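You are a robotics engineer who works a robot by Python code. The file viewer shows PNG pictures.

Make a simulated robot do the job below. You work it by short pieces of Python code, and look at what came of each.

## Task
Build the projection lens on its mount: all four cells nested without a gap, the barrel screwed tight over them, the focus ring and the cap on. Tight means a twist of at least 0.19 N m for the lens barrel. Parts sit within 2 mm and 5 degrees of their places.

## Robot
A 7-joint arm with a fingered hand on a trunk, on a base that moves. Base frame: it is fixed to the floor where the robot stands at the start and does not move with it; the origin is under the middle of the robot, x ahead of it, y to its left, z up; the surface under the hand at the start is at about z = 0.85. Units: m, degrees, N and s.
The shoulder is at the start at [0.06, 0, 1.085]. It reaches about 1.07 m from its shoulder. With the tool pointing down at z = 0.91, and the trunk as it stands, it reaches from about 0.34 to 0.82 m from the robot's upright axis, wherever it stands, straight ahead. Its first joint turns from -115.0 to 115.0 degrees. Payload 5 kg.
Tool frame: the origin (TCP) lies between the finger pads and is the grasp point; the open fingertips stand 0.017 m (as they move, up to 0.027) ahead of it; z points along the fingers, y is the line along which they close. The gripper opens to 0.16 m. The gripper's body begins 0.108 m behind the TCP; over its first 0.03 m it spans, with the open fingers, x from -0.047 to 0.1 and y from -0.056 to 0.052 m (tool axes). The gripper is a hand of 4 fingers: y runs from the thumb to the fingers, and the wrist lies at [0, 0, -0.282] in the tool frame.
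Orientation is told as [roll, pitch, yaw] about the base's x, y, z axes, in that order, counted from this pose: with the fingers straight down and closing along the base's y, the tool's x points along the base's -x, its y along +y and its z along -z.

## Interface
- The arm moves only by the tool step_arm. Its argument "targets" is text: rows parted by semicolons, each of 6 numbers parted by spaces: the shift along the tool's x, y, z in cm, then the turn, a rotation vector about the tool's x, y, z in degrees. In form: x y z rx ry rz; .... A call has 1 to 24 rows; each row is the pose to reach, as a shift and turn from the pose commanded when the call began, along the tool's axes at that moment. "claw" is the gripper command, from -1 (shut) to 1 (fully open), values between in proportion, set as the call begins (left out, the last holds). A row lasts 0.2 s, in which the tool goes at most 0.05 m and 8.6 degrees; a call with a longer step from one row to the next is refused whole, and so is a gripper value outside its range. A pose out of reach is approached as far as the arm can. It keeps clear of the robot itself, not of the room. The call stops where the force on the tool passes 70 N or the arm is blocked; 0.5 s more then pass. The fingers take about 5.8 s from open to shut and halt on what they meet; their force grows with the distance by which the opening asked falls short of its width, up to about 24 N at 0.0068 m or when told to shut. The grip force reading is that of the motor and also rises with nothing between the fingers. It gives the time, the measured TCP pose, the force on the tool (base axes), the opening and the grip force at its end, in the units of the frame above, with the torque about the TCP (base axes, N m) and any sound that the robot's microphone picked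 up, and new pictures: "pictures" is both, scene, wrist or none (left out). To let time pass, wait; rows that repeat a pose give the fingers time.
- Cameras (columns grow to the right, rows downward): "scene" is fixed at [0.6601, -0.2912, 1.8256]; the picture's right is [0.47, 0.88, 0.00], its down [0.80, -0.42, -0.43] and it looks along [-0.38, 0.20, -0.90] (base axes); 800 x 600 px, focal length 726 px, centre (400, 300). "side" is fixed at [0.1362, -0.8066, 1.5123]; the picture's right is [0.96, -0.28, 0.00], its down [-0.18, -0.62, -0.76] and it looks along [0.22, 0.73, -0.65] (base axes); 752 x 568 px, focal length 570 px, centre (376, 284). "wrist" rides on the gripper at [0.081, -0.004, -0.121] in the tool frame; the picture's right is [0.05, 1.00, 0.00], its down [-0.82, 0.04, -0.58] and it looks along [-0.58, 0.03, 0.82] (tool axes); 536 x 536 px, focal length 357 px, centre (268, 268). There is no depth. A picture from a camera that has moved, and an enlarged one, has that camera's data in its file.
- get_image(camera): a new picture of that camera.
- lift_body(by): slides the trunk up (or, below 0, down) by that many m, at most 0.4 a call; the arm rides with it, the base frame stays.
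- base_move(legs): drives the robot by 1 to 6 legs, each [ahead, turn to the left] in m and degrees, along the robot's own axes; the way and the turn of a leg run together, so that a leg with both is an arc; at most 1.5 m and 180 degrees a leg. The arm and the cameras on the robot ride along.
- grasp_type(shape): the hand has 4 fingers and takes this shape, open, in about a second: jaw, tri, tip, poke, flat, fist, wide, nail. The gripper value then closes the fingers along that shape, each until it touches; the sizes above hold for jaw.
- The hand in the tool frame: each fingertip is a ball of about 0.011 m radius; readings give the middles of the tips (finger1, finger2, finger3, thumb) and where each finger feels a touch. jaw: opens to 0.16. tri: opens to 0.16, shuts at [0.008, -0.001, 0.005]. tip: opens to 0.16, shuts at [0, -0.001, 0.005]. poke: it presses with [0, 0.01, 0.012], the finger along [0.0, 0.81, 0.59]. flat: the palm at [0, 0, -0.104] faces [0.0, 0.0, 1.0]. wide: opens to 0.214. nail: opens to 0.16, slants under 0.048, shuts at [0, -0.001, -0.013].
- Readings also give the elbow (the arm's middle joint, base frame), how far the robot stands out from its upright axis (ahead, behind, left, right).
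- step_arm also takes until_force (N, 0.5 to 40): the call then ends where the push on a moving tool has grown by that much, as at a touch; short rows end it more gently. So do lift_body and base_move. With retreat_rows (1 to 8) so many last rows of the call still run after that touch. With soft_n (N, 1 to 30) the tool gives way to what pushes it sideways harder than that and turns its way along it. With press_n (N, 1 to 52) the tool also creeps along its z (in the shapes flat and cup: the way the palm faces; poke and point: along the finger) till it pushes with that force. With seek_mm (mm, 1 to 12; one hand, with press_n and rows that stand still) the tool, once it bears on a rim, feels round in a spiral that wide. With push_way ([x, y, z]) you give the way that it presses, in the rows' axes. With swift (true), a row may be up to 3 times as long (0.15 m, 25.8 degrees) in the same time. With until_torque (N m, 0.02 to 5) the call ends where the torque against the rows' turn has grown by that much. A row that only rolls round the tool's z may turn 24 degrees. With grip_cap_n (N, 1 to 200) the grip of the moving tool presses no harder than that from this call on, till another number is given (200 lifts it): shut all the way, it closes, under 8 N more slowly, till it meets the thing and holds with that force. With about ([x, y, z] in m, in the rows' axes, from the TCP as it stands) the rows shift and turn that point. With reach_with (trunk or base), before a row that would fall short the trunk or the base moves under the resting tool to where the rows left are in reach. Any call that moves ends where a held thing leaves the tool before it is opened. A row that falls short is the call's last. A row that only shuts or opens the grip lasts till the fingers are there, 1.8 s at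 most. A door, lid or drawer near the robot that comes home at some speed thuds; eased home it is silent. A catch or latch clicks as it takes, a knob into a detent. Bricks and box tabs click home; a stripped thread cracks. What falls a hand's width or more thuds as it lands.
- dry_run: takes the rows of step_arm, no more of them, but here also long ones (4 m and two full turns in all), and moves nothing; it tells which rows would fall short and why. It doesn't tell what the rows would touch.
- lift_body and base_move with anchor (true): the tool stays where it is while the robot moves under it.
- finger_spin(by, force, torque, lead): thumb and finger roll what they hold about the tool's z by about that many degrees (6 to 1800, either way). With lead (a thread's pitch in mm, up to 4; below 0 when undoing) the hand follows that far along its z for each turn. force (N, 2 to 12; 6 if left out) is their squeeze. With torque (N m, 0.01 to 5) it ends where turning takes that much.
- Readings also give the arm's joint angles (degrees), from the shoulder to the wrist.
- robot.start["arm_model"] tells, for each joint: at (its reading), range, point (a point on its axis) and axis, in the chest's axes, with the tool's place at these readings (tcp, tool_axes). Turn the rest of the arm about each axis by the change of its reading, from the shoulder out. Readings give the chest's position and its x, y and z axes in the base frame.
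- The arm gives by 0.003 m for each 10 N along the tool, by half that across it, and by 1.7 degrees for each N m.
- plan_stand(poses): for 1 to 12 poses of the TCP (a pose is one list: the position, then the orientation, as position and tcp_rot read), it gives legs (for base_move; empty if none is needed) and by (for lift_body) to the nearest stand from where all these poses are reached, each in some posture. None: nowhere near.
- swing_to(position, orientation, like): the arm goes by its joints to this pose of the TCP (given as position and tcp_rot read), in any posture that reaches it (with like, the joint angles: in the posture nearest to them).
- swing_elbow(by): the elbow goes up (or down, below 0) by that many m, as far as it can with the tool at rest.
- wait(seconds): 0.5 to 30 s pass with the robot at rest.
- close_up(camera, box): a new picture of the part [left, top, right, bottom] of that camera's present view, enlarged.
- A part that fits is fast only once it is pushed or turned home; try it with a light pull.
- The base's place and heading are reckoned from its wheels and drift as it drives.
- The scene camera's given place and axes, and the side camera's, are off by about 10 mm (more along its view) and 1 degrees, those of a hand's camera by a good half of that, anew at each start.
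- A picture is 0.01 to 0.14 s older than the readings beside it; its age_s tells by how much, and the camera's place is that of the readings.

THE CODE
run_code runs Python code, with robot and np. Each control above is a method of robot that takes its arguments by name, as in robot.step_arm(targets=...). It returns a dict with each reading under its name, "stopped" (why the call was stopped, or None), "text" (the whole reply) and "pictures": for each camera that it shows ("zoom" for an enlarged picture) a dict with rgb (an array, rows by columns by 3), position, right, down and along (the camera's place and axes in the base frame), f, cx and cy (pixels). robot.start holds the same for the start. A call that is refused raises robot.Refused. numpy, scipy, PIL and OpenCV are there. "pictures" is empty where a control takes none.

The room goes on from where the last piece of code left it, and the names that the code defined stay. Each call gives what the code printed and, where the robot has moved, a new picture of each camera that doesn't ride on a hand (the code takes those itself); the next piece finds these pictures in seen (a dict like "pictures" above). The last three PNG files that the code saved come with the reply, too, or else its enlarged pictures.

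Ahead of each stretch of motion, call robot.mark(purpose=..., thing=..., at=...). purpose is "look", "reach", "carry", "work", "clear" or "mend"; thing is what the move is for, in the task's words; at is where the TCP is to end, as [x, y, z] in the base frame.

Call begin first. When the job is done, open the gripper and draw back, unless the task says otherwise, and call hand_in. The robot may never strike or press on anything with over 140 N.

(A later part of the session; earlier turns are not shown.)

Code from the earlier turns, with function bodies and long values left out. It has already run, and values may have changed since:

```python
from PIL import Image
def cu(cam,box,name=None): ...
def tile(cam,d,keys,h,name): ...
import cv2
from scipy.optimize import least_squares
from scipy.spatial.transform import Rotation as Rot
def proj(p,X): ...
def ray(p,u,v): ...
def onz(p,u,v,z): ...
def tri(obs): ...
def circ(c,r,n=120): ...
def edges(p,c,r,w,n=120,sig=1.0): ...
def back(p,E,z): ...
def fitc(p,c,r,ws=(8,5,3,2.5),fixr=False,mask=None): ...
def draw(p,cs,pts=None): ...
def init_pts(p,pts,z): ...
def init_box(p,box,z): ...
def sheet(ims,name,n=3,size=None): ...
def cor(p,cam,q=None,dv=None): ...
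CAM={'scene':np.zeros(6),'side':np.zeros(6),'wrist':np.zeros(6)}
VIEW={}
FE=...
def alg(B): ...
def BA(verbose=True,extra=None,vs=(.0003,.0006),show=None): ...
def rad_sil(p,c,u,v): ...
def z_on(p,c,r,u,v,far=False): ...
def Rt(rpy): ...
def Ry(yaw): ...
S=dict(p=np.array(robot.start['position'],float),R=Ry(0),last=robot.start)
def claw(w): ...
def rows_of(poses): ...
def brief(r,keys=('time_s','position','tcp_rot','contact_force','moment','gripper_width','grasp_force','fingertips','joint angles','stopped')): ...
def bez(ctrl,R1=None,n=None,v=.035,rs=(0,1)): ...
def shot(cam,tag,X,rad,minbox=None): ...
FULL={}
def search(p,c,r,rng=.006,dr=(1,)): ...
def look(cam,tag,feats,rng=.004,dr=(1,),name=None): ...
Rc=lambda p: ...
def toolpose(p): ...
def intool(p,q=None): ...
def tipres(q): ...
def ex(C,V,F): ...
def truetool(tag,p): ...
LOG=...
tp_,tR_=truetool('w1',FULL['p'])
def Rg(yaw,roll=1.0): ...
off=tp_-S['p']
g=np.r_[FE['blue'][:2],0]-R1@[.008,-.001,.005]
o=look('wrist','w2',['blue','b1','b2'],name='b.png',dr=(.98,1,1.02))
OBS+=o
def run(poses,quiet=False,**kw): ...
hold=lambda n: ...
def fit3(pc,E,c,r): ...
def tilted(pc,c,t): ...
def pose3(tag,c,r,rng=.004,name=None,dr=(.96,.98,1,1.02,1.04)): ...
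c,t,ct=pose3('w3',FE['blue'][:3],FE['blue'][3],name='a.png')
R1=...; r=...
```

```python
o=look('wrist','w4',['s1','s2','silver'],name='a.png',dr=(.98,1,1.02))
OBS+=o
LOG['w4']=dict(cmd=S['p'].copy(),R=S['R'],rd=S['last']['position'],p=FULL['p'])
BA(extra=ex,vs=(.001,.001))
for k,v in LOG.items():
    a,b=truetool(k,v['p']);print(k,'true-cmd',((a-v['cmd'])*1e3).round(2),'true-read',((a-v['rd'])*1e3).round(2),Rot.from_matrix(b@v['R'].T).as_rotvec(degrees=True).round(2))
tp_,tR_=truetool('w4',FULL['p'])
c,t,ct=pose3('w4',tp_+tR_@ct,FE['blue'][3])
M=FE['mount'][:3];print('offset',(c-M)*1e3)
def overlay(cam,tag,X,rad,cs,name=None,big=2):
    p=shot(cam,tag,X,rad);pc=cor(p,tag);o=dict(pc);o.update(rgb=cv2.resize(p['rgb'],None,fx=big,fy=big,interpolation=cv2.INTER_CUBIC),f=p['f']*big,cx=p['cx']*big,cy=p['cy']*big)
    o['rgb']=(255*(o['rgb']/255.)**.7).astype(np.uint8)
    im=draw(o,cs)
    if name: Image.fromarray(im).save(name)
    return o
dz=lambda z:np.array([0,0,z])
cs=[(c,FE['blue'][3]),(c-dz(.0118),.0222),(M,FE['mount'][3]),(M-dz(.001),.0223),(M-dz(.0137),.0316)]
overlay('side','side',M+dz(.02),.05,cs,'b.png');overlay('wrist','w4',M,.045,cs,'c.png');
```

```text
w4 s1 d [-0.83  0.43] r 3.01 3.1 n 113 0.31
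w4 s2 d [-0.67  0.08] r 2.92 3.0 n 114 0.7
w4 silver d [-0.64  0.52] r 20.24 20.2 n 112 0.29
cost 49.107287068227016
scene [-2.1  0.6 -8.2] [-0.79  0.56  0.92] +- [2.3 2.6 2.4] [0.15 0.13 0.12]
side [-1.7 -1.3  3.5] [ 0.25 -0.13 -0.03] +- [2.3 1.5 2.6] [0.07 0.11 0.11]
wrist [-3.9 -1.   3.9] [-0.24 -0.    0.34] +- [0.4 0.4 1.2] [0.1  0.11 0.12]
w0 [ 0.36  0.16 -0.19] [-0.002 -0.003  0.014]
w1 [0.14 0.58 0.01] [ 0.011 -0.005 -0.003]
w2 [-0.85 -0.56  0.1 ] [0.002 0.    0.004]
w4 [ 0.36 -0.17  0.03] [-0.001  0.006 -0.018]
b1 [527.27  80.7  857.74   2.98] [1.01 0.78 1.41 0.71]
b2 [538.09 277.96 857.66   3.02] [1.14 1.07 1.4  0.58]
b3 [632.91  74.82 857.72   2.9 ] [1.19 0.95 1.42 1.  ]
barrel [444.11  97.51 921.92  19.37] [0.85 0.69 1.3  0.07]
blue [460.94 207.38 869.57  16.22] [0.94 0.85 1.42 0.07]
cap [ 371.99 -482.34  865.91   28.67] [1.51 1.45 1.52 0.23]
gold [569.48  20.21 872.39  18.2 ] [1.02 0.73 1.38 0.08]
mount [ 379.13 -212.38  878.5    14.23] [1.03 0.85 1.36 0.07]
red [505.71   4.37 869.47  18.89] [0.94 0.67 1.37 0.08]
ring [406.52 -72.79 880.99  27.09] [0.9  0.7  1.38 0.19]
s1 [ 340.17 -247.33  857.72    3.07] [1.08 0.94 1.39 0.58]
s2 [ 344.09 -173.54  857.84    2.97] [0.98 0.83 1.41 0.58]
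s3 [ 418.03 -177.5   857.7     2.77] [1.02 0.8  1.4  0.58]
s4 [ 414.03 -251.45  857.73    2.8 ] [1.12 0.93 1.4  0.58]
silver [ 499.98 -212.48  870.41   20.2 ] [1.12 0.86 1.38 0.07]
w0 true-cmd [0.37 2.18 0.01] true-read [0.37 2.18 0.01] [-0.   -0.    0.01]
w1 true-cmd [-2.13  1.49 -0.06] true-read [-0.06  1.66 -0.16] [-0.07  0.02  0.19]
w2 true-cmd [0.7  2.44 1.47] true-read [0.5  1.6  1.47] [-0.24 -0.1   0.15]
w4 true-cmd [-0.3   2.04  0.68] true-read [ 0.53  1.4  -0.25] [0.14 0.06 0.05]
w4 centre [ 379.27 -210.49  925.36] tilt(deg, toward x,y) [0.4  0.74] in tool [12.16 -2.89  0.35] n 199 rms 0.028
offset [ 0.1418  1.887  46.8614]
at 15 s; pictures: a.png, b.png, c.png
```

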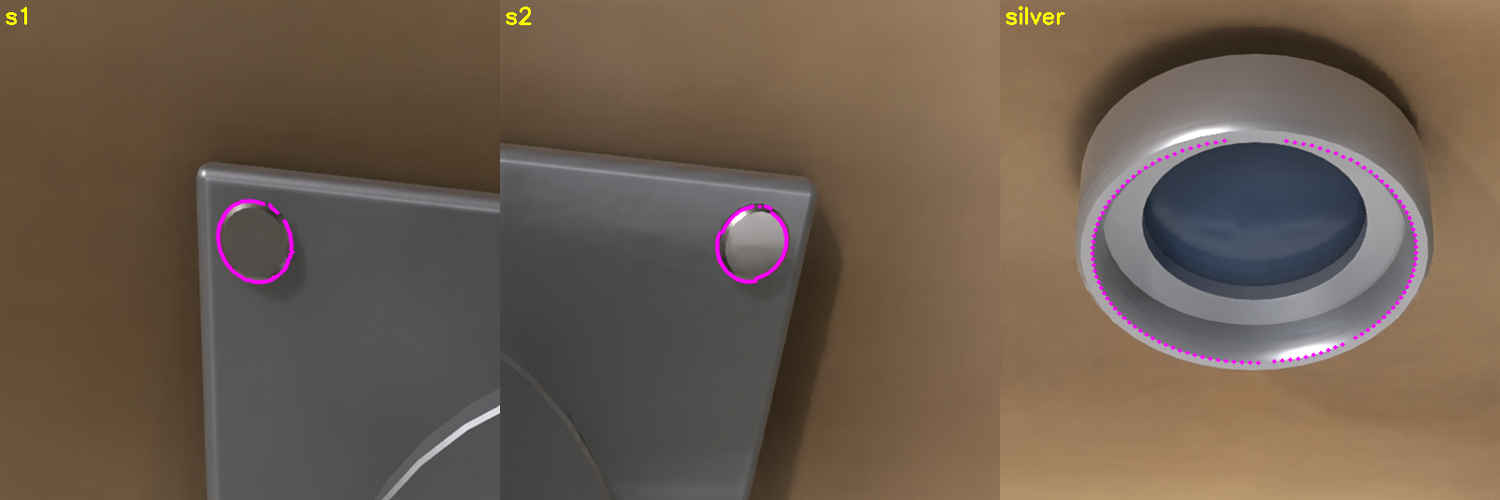

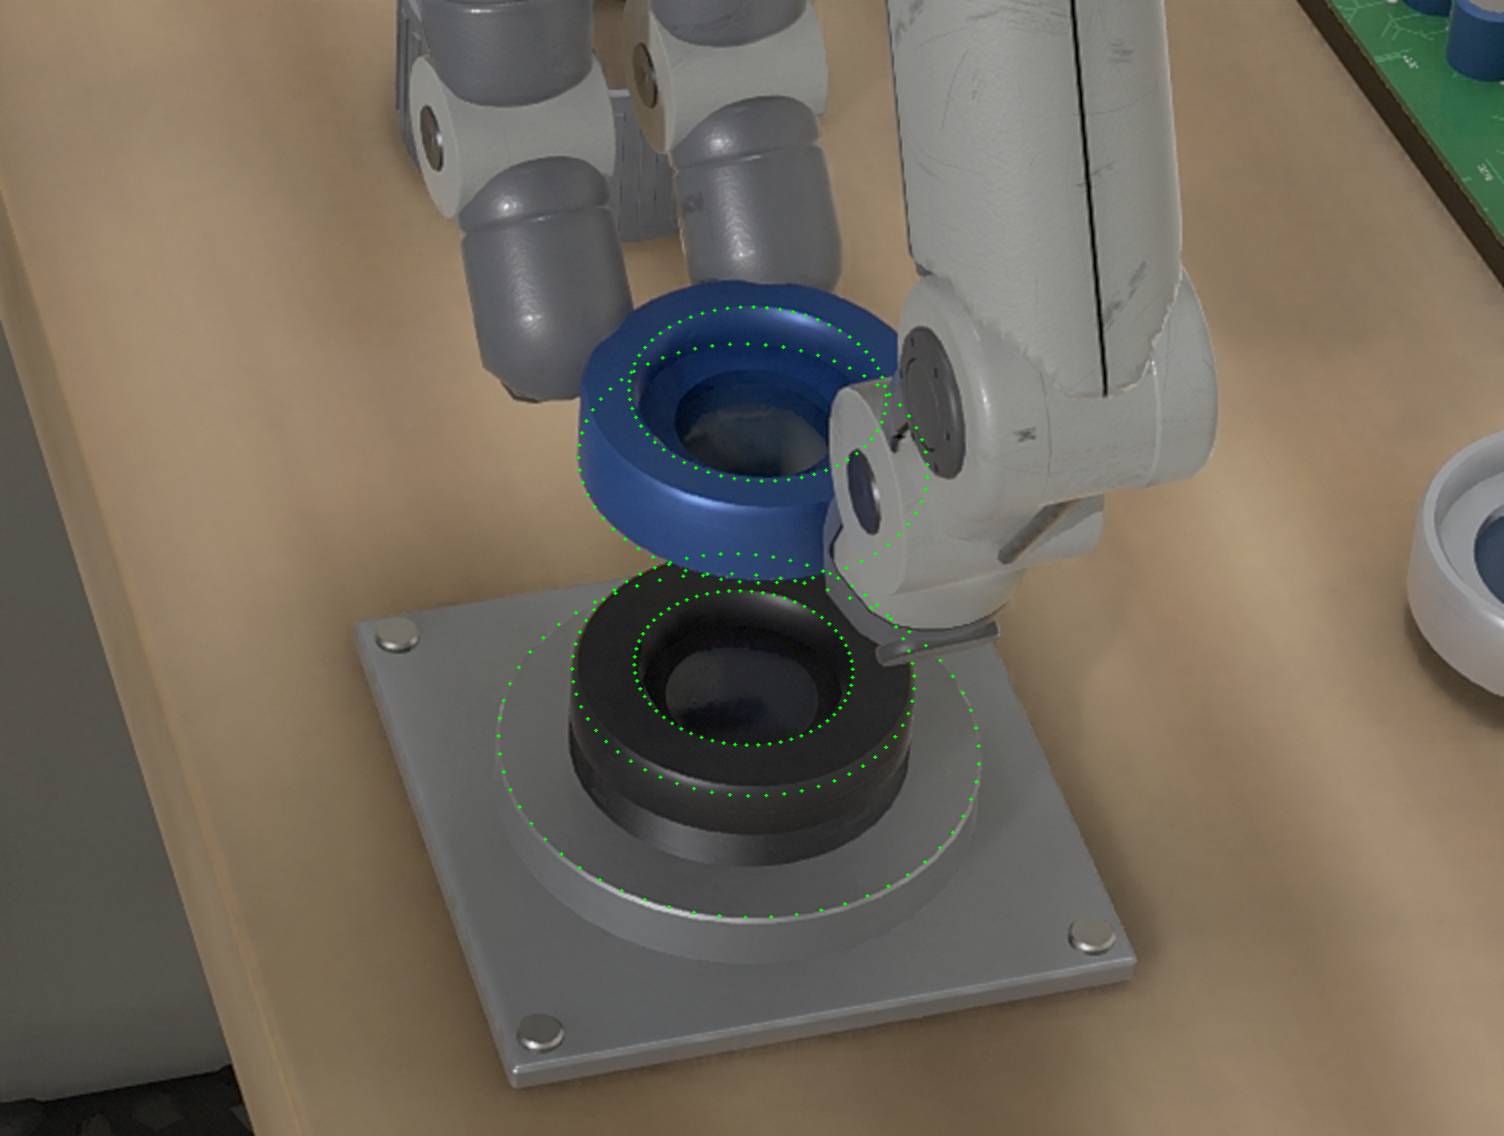

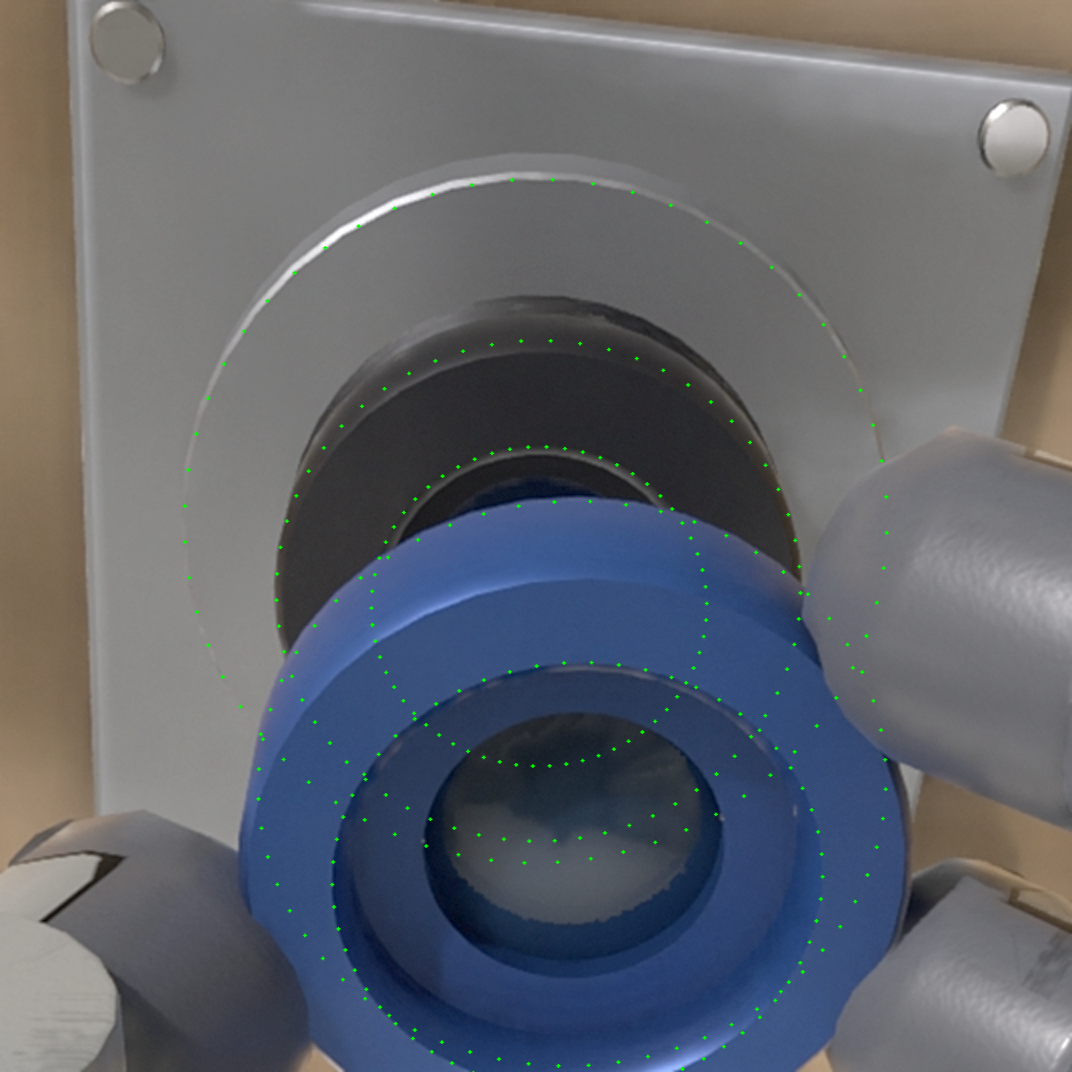

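```python
NV=[4]
def locate(feats=('s1','s2'),name=None,add=False):
    NV[0]+=1;tag='w%d'%NV[0]
    os_=[o for o in look('wrist',tag,feats,rng=.0025,name=name,dr=(.985,1,1.015)) if o['n']>=75]
    def f(dv):
        R=[dv/np.array([.001]*3+[.0007]*3)]
        for o in os_:
            q=FE[o['feat']];c,r,e=alg(back(cor(o['p'],tag,CAM['wrist'],dv),o['E'],q[2])[:,:2]);s=o.get('s',.0001)
            R.append(np.r_[(c-q[:2])/s,(r-q[3])/(.001 if o.get('pt') else s)])
        return np.concatenate(R)
    s=least_squares(f,np.zeros(6),x_scale=1e-3,loss='soft_l1',f_scale=2);VIEW[tag]=s.x
    tp,tR=truetool(tag,FULL['p'])
    print(tag,'view',(s.x[:3]*1e3).round(2),'cost',round(s.cost,1),'true-cmd',((tp-S['p'])*1e3).round(2))
    if add: OBS.extend(os_)
    return tag,tp,tR
def aim(c,t,tp,goal,dyaw=0,level=1.):
    n=np.array([t[0],t[1],1.]);n/=np.linalg.norm(n)
    Q=Rot.from_euler('z',dyaw,degrees=True).as_matrix()@Rot.from_rotvec(level*np.cross(n,[0,0,1])).as_matrix()
    return S['p']+(goal-Q@(c-tp))-tp,Q@S['R']
p1,R1=aim(c,t,tp_,M+dz(.0165+.003),-12,.8)
r=run(bez([p1+dz(.012),p1],R1,n=5),quiet=True)
tag,tp_,tR_=locate(('s1','s2','silver'),'a.png',add=True)
c,t,ct=pose3(tag,tp_+tR_@ct,FE['blue'][3]);print('offset',(c-M)*1e3)
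if np.linalg.norm((c-M)[:2])<.002:
    p1,R1=aim(c,t,tp_,M+dz(.0165+.001),0,0)
    r=run([(p1-dz(.001*i),R1) for i in range(0,9)],until_force=3.0)
    tag,tp_,tR_=locate(('s1','s2','silver'))
    c,t,ct=pose3(tag,tp_+tR_@ct,FE['blue'][3]);print('offset',(c-M)*1e3)
overlay('side','side',M+dz(.01),.04,[],'b.png');overlay('wrist',tag,M,.045,[],'c.png');
```

```text
w5 s1 d [-1.67 -1.76] r 3.0 3.07 n 118 0.23
w5 s2 d [-1.65 -2.26] r 2.98 2.97 n 118 0.55
w5 silver d [-2.11 -2.23] r 20.14 20.2 n 113 0.35
w5 view [1.51 2.12 0.46] cost 3.8 true-cmd [0.18 2.08 1.37]
w5 centre [ 379.58 -212.31  898.74] tilt(deg, toward x,y) [0.18 0.33] in tool [12.19 -2.9   0.3 ] n 200 rms 0.022
offset [ 0.4449  0.0633 20.2455]
(z resynced)
cmd [ 0.3915 -0.2142  0.8904]
time_s: 18.7
position: [0.3912, -0.2136, 0.8904]
tcp_rot: [1.5, -0.3, -12.0]
contact_force: [0.0, -0.5, 1.3]
moment: [-0.03, -0.02, -0.03]
gripper_width: 0.0324
grasp_force: 9.9
fingertips: [[0.0302, 0.0223, 0.0067], [-0.0004, 0.0259, 0.0064], [-0.0298, 0.1055, 0.0003], [-0.0004, -0.0321, 0.004]]
touch: [[0.0263, 0.0146, 0.006], [0.0051, 0.0187, 0.0067], -, [0.0046, -0.0232, 0.0045]]
joint angles: [17.3, 12.7, -17.8, 129.4, -3.4, 45.5, -131.1]
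joints allow a turn about the tool's z of: [360.0, -50.0]
stopped in row 9: the force on the tool changed by as much as was asked; the commanded pose now lies on the row's line, as far along as the tool got | stopped: stopped in row 9: the force on the tool changed by as much as was asked; the commanded pose now lies on the row's line, as far along as the tool got

w6 s1 d [-0.94 -0.27] r 3.02 3.07 n 120 0.27
w6 s2 d [-1.   -0.31] r 3.01 2.97 n 115 0.5
w6 silver d [-0.38 -0.3 ] r 20.26 20.2 n 114 0.34
w6 view [ 1.    0.27 -0.42] cost 1.0 true-cmd [0.19 1.91 0.47]
w6 centre [ 379.08 -212.74  890.56] tilt(deg, toward x,y) [-0.13 -0.06] in tool [12.21 -3.06  0.18] n 200 rms 0.025
offset [-0.0522 -0.3587 12.0669]
at 19 s; pictures: scene, side, a.png, b.png, c.png
```

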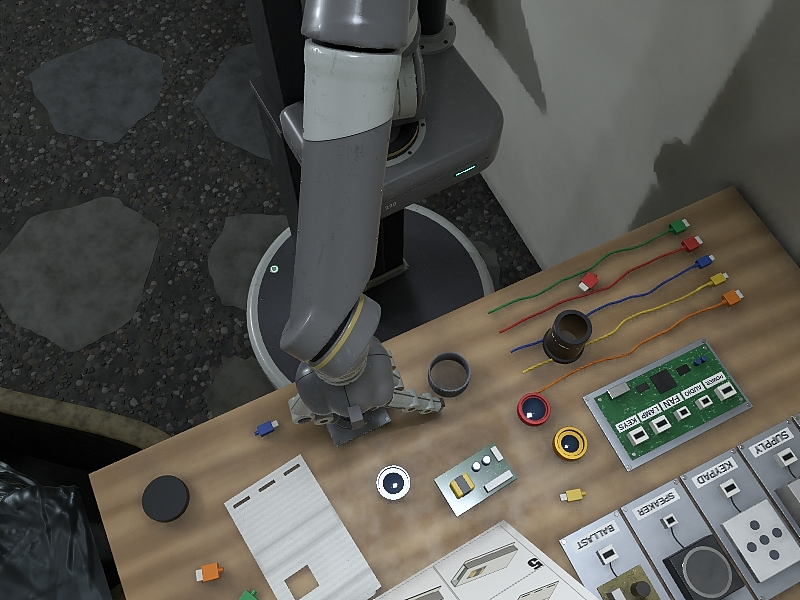

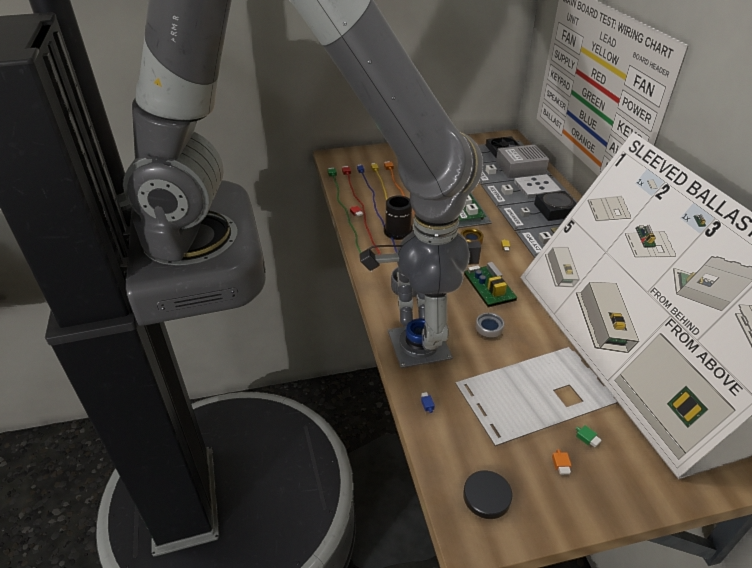

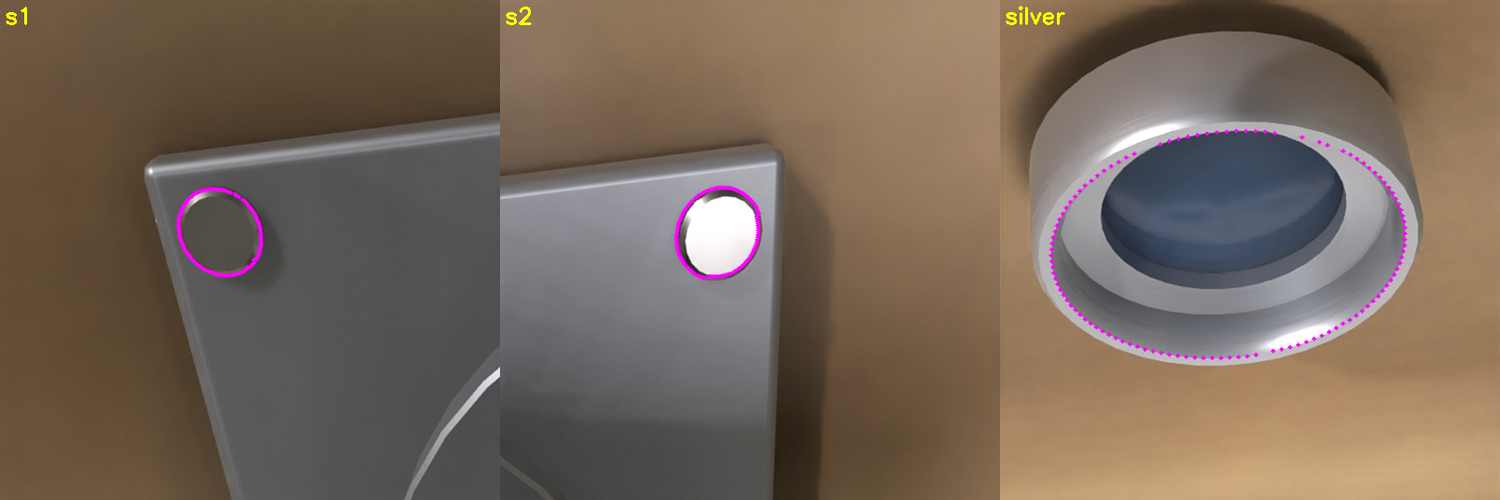

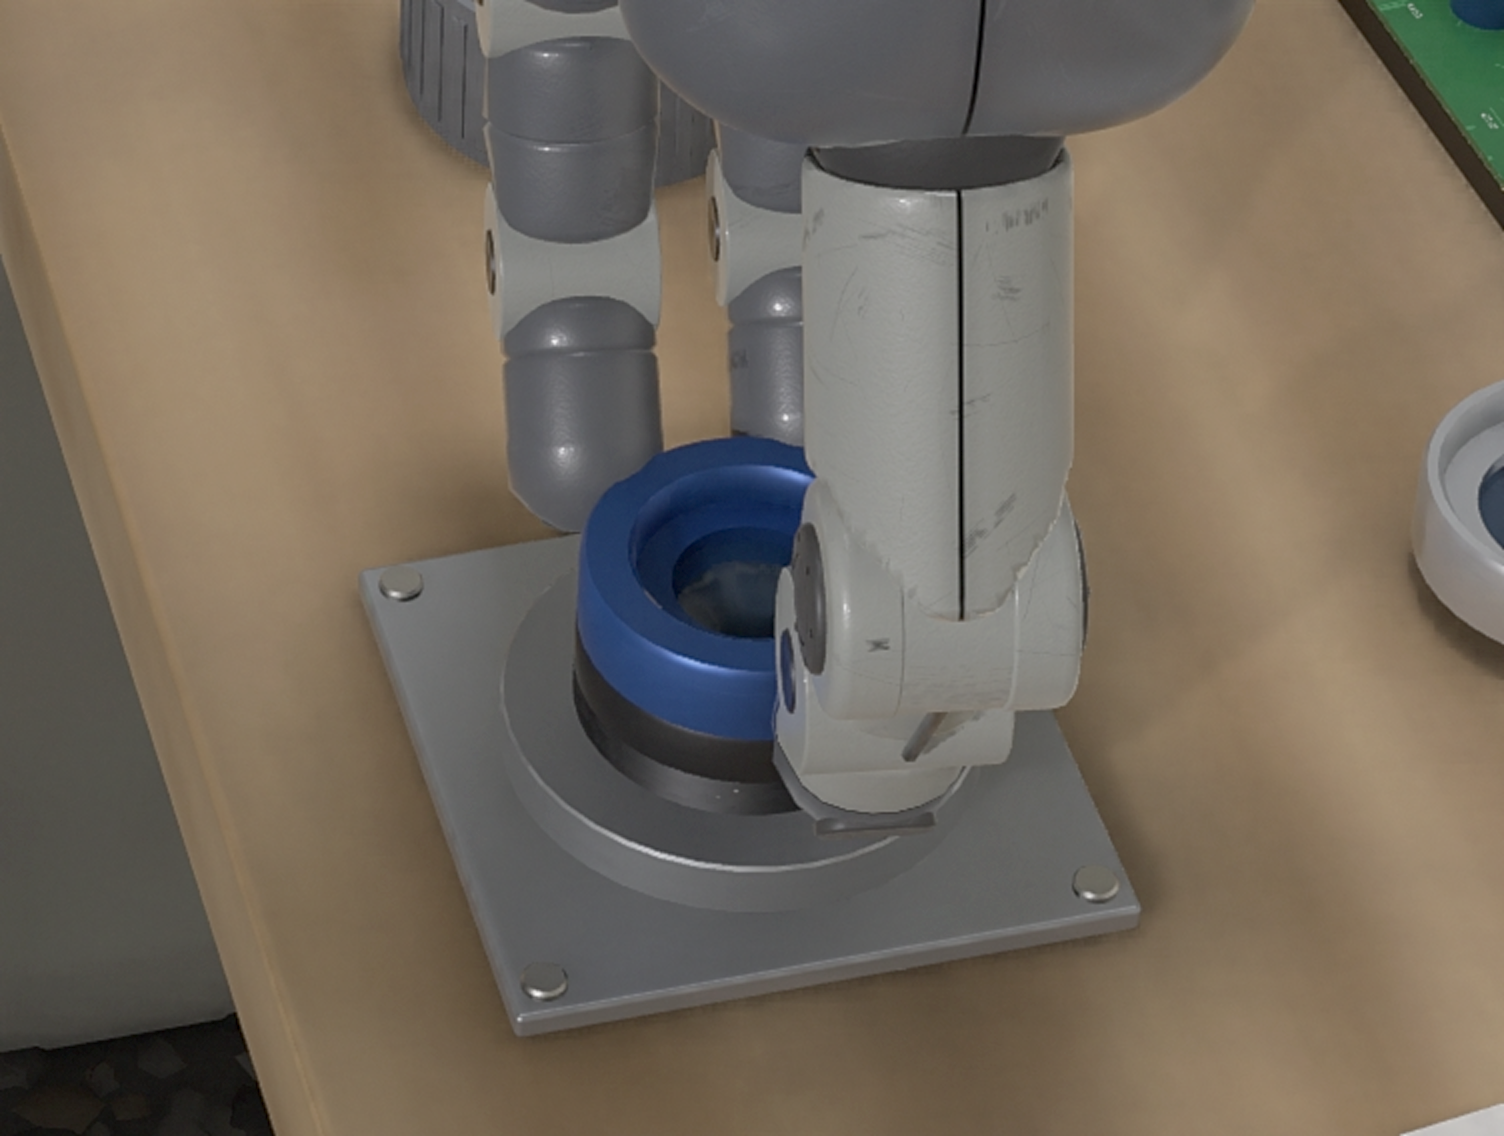

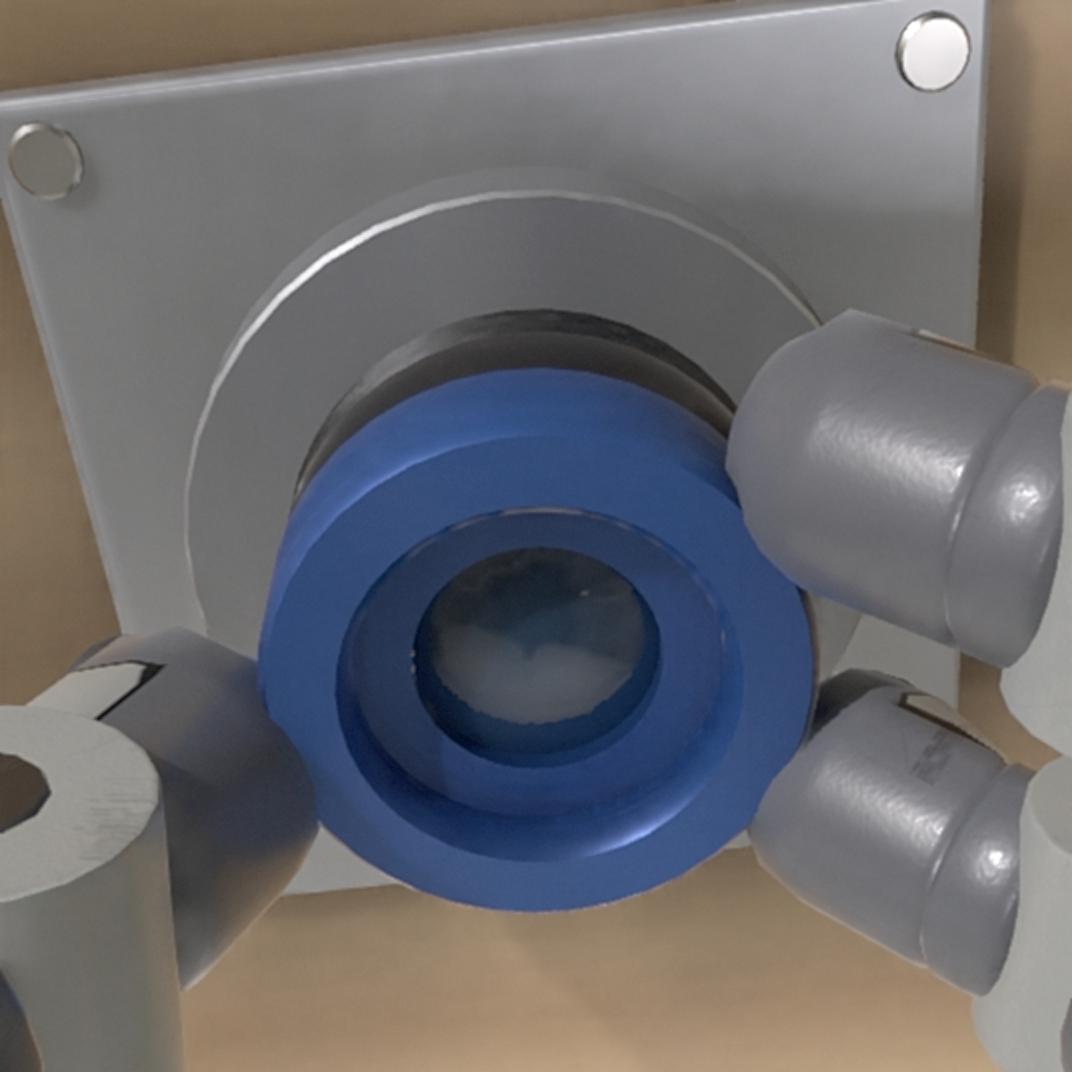

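```python
ps=cor(robot.start['pictures']['scene'],'scene')
sc_=2000;x0,x1,y0,y1=.28,.78,-.56,.26
Yg,Xg=np.meshgrid(np.arange(y0,y1,1/sc_),np.arange(x0,x1,1/sc_))
uv=proj(ps,np.c_[Xg.ravel(),Yg.ravel(),np.full(Xg.size,.857)]).reshape(*Xg.shape,2).astype(np.float32)
ortho=cv2.remap(ps['rgb'],uv[...,0]-.5,uv[...,1]-.5,cv2.INTER_CUBIC)
def plan(im,k,yaw,w=.058,cx=.011):
    R=Ry(yaw);o=FE[k][:3]-R@[cx,-.002,0];h=w/2+.011
    for q,col in [((.03,h),(0,255,0)),((0,h),(0,255,0)),((0,-h-.002),(0,255,255)),((-.03,.105),(255,0,255)),((-.03,.125),(255,150,255)),((0,-h-.03),(90,90,255)),((.03,h+.03),(90,90,255)),((0,h+.03),(90,90,255))]:
        X=o+R@[q[0],q[1],0];cv2.circle(im,(int((X[1]-y0)*sc_),int((X[0]-x0)*sc_)),int(.011*sc_),col,2)
im=ortho.copy();plan(im,'gold',-50);plan(im,'silver',25);plan(im,'cap',-10,.075);Image.fromarray(im).save('a.png')
im=ortho.copy();plan(im,'red',-45);Image.fromarray(im).save('b.png')
cu('side',[440,190,560,280],'c.png');
```

```text
at 19 s; pictures: a.png, b.png, c.png
```

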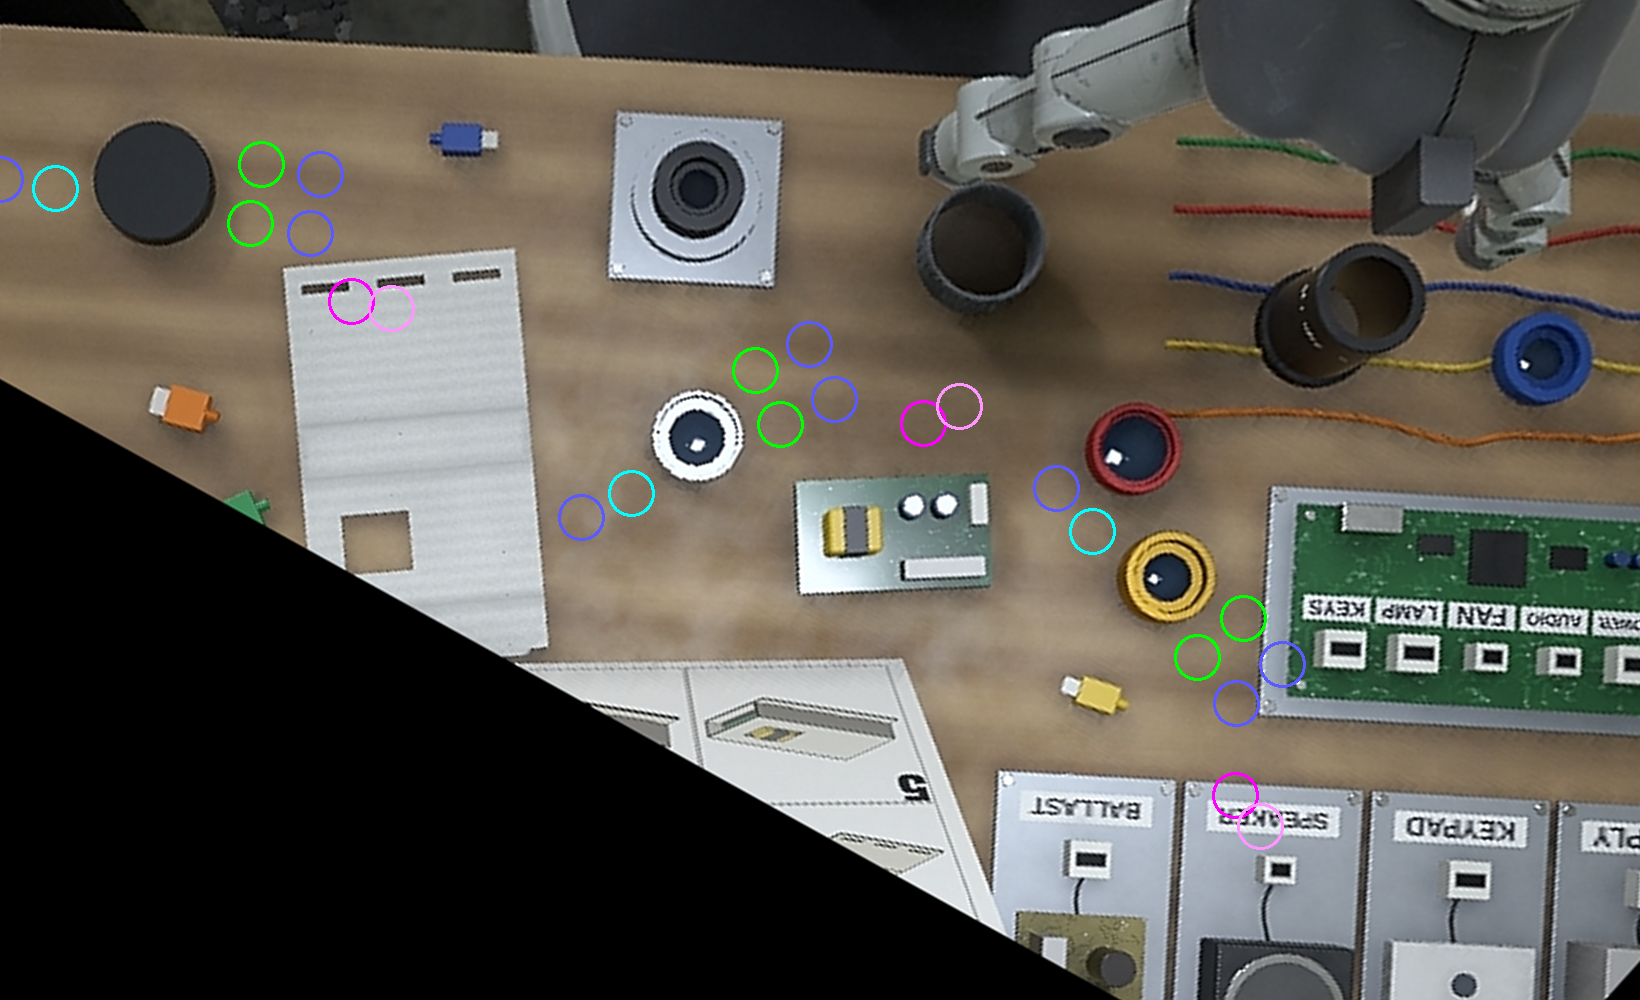

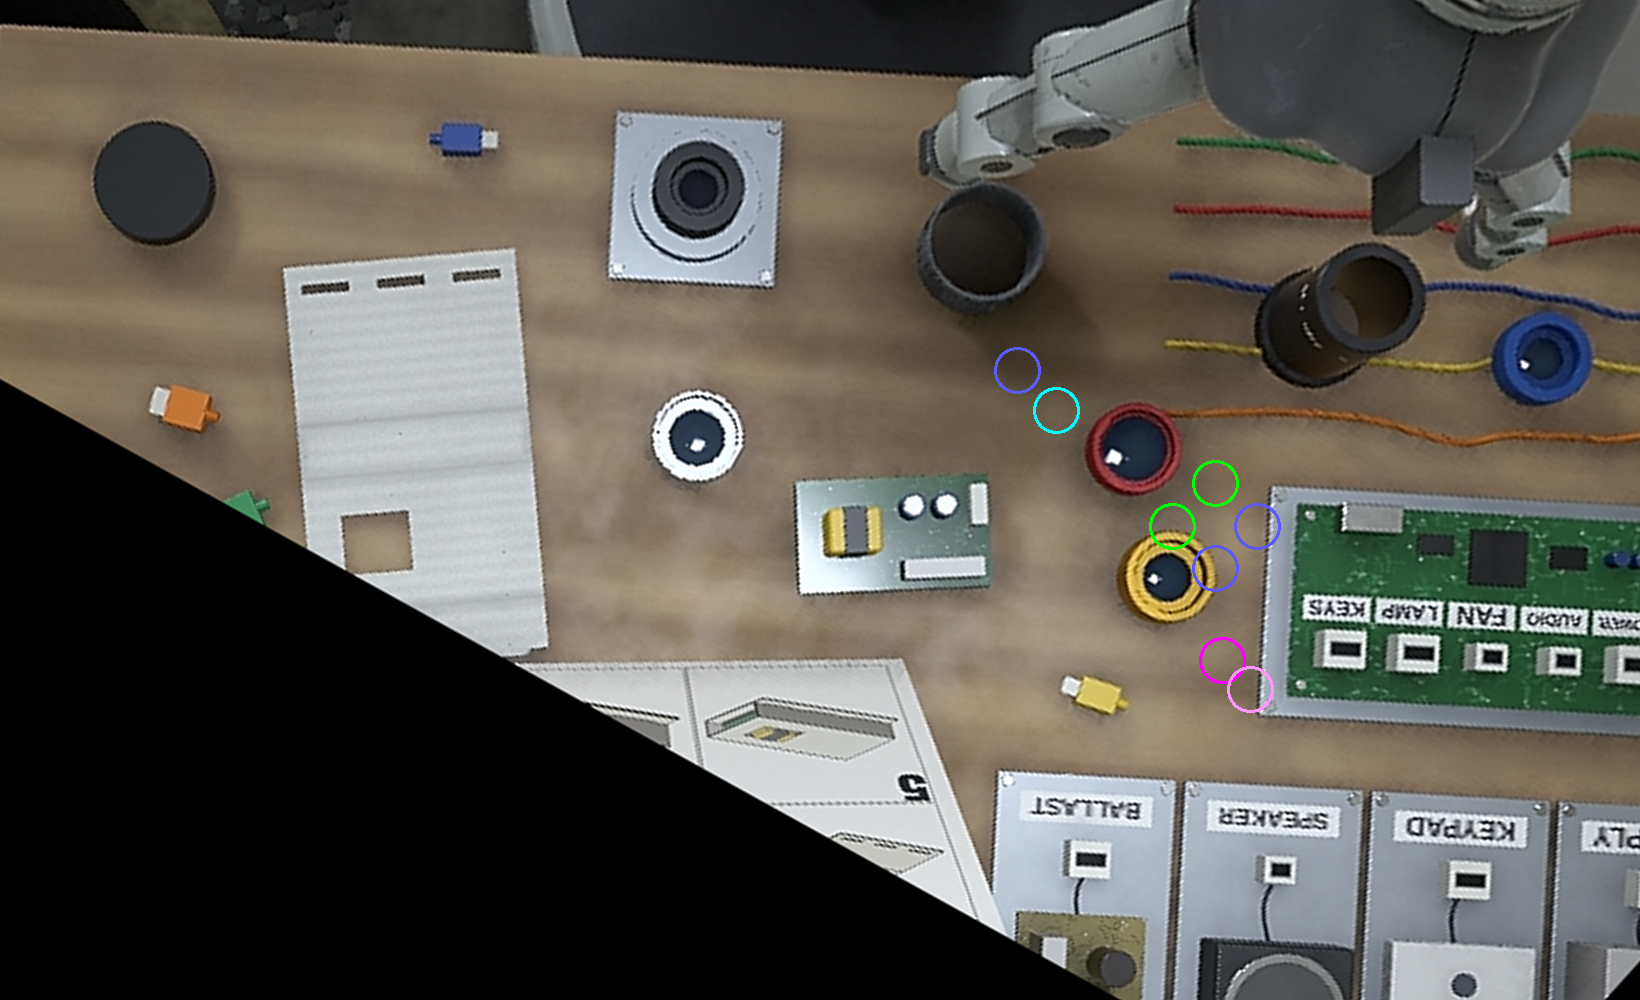

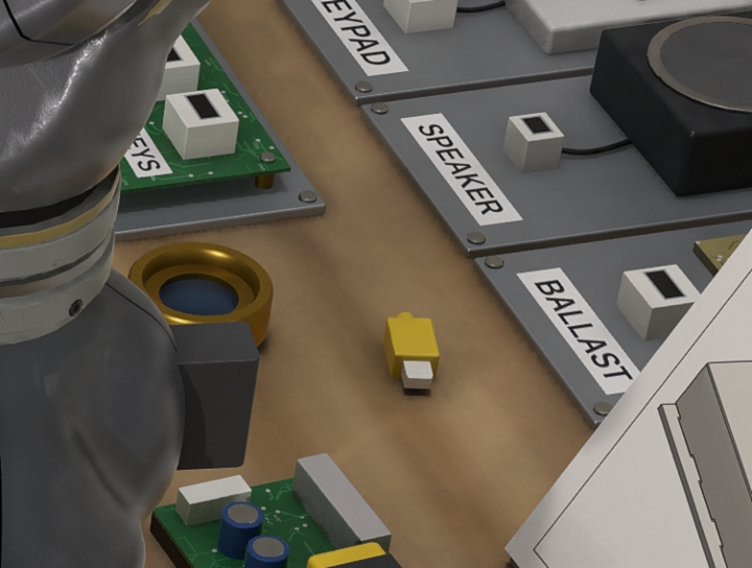

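```python
OFF=np.array([.0002,.002,.0009]);CT=np.array([.0105,-.0018,.005])
def release(thing,w=.056):
    robot.mark(purpose='clear',thing=thing,at=list(S['p']+dz(.03)))
    return run(hold(1),claw=claw(w))
def reach(k,yaw,thing,zg,zh,ztop,roll=1.,cl=None,ct_=None,n=None):
    R1=Rg(yaw,roll);g=FE[k][:3]-R1@(CT if ct_ is None else ct_);g[2]=zh
    robot.mark(purpose='reach',thing=thing,at=[g[0],g[1],zg])
    g=g-OFF;p0=S['p']
    path=bez([[p0[0],p0[1],ztop],[p0[0],p0[1],ztop],[g[0],g[1],ztop],g],R1,rs=(.15,.95),n=n)
    t=robot.dry_run(targets=rows_of(path))['text'];print(t)
    assert t.startswith('every row')
    kw={} if cl is None else dict(claw=claw(cl))
    return run(path,pictures='wrist',**kw)
r=release('blue cell')
assert r['gripper_width']>.05
r=reach('gold',-53,'gold cell',.8705,.903,.965)
Image.fromarray(r['pictures']['wrist']['rgb']).save('a.png')
tag,tp_,tR_=locate(('gold','b1','red'),'b.png',add=True)
print('gold in tool',tR_.T@(FE['gold'][:3]-tp_)*1e3)
overlay('side','side',M+dz(.01),.04,[(M+dz(.012),FE['blue'][3])],'c.png');
```

```text
cmd [ 0.3915 -0.2142  0.8904]
time_s: 20.2
position: [0.3912, -0.2137, 0.8901]
tcp_rot: [1.5, -0.3, -12.0]
contact_force: [-0.3, -0.1, 0.2]
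mean force: [-0.02, -0.08, 0.45]
moment: [0.0, 0.0, -0.02]
gripper_width: 0.0565
grasp_force: 0.0
fingertips: [[0.0297, 0.038, 0.0058], [0.0005, 0.0387, 0.0058], [-0.0294, 0.1178, -0.0092], [-0.0004, -0.0413, 0.0041]]
joint angles: [17.3, 12.7, -17.8, 129.4, -3.4, 45.4, -131.1]
joints allow a turn about the tool's z of: [360.0, -50.0] | stopped: None

every row is in reach
fingertips at the last pose, as now bent (base frame): [[0.589, 0.059, 0.896], [0.608, 0.035, 0.896], [0.689, 0.059, 0.913], [0.544, -0.013, 0.897]]
cmd [0.577  0.0109 0.9021]
time_s: 23.9
position: [0.5758, 0.014, 0.902]
tcp_rot: [1.0, 0.2, -53.1]
contact_force: [-0.7, 0.5, 0.7]
moment: [-0.02, -0.01, -0.02]
gripper_width: 0.0565
grasp_force: 0.1
fingertips: [[0.0297, 0.038, 0.0058], [0.0005, 0.0387, 0.0058], [-0.03, 0.1251, -0.0155], [-0.0004, -0.0413, 0.0041]]
joint angles: [-8.9, 24.8, -9.5, 108.2, -7.9, 54.5, -55.6]
joints allow a turn about the tool's z of: [330.0, -150.0] | stopped: None

w7 gold d [-1.56  0.76] r 18.17 18.2 n 120 0.17
w7 b1 d [-1.37  0.57] r 3.04 2.98 n 50 0.26
w7 red d [-1.42  0.87] r 18.86 18.89 n 118 0.34
w7 view [ 1.43 -0.67  0.33] cost 1.3 true-cmd [ 0.    1.42 -0.62]
gold in tool [10.7493 -1.7828 29.0884]
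at 24 s; pictures: scene, side, a.png, b.png, c.png
```

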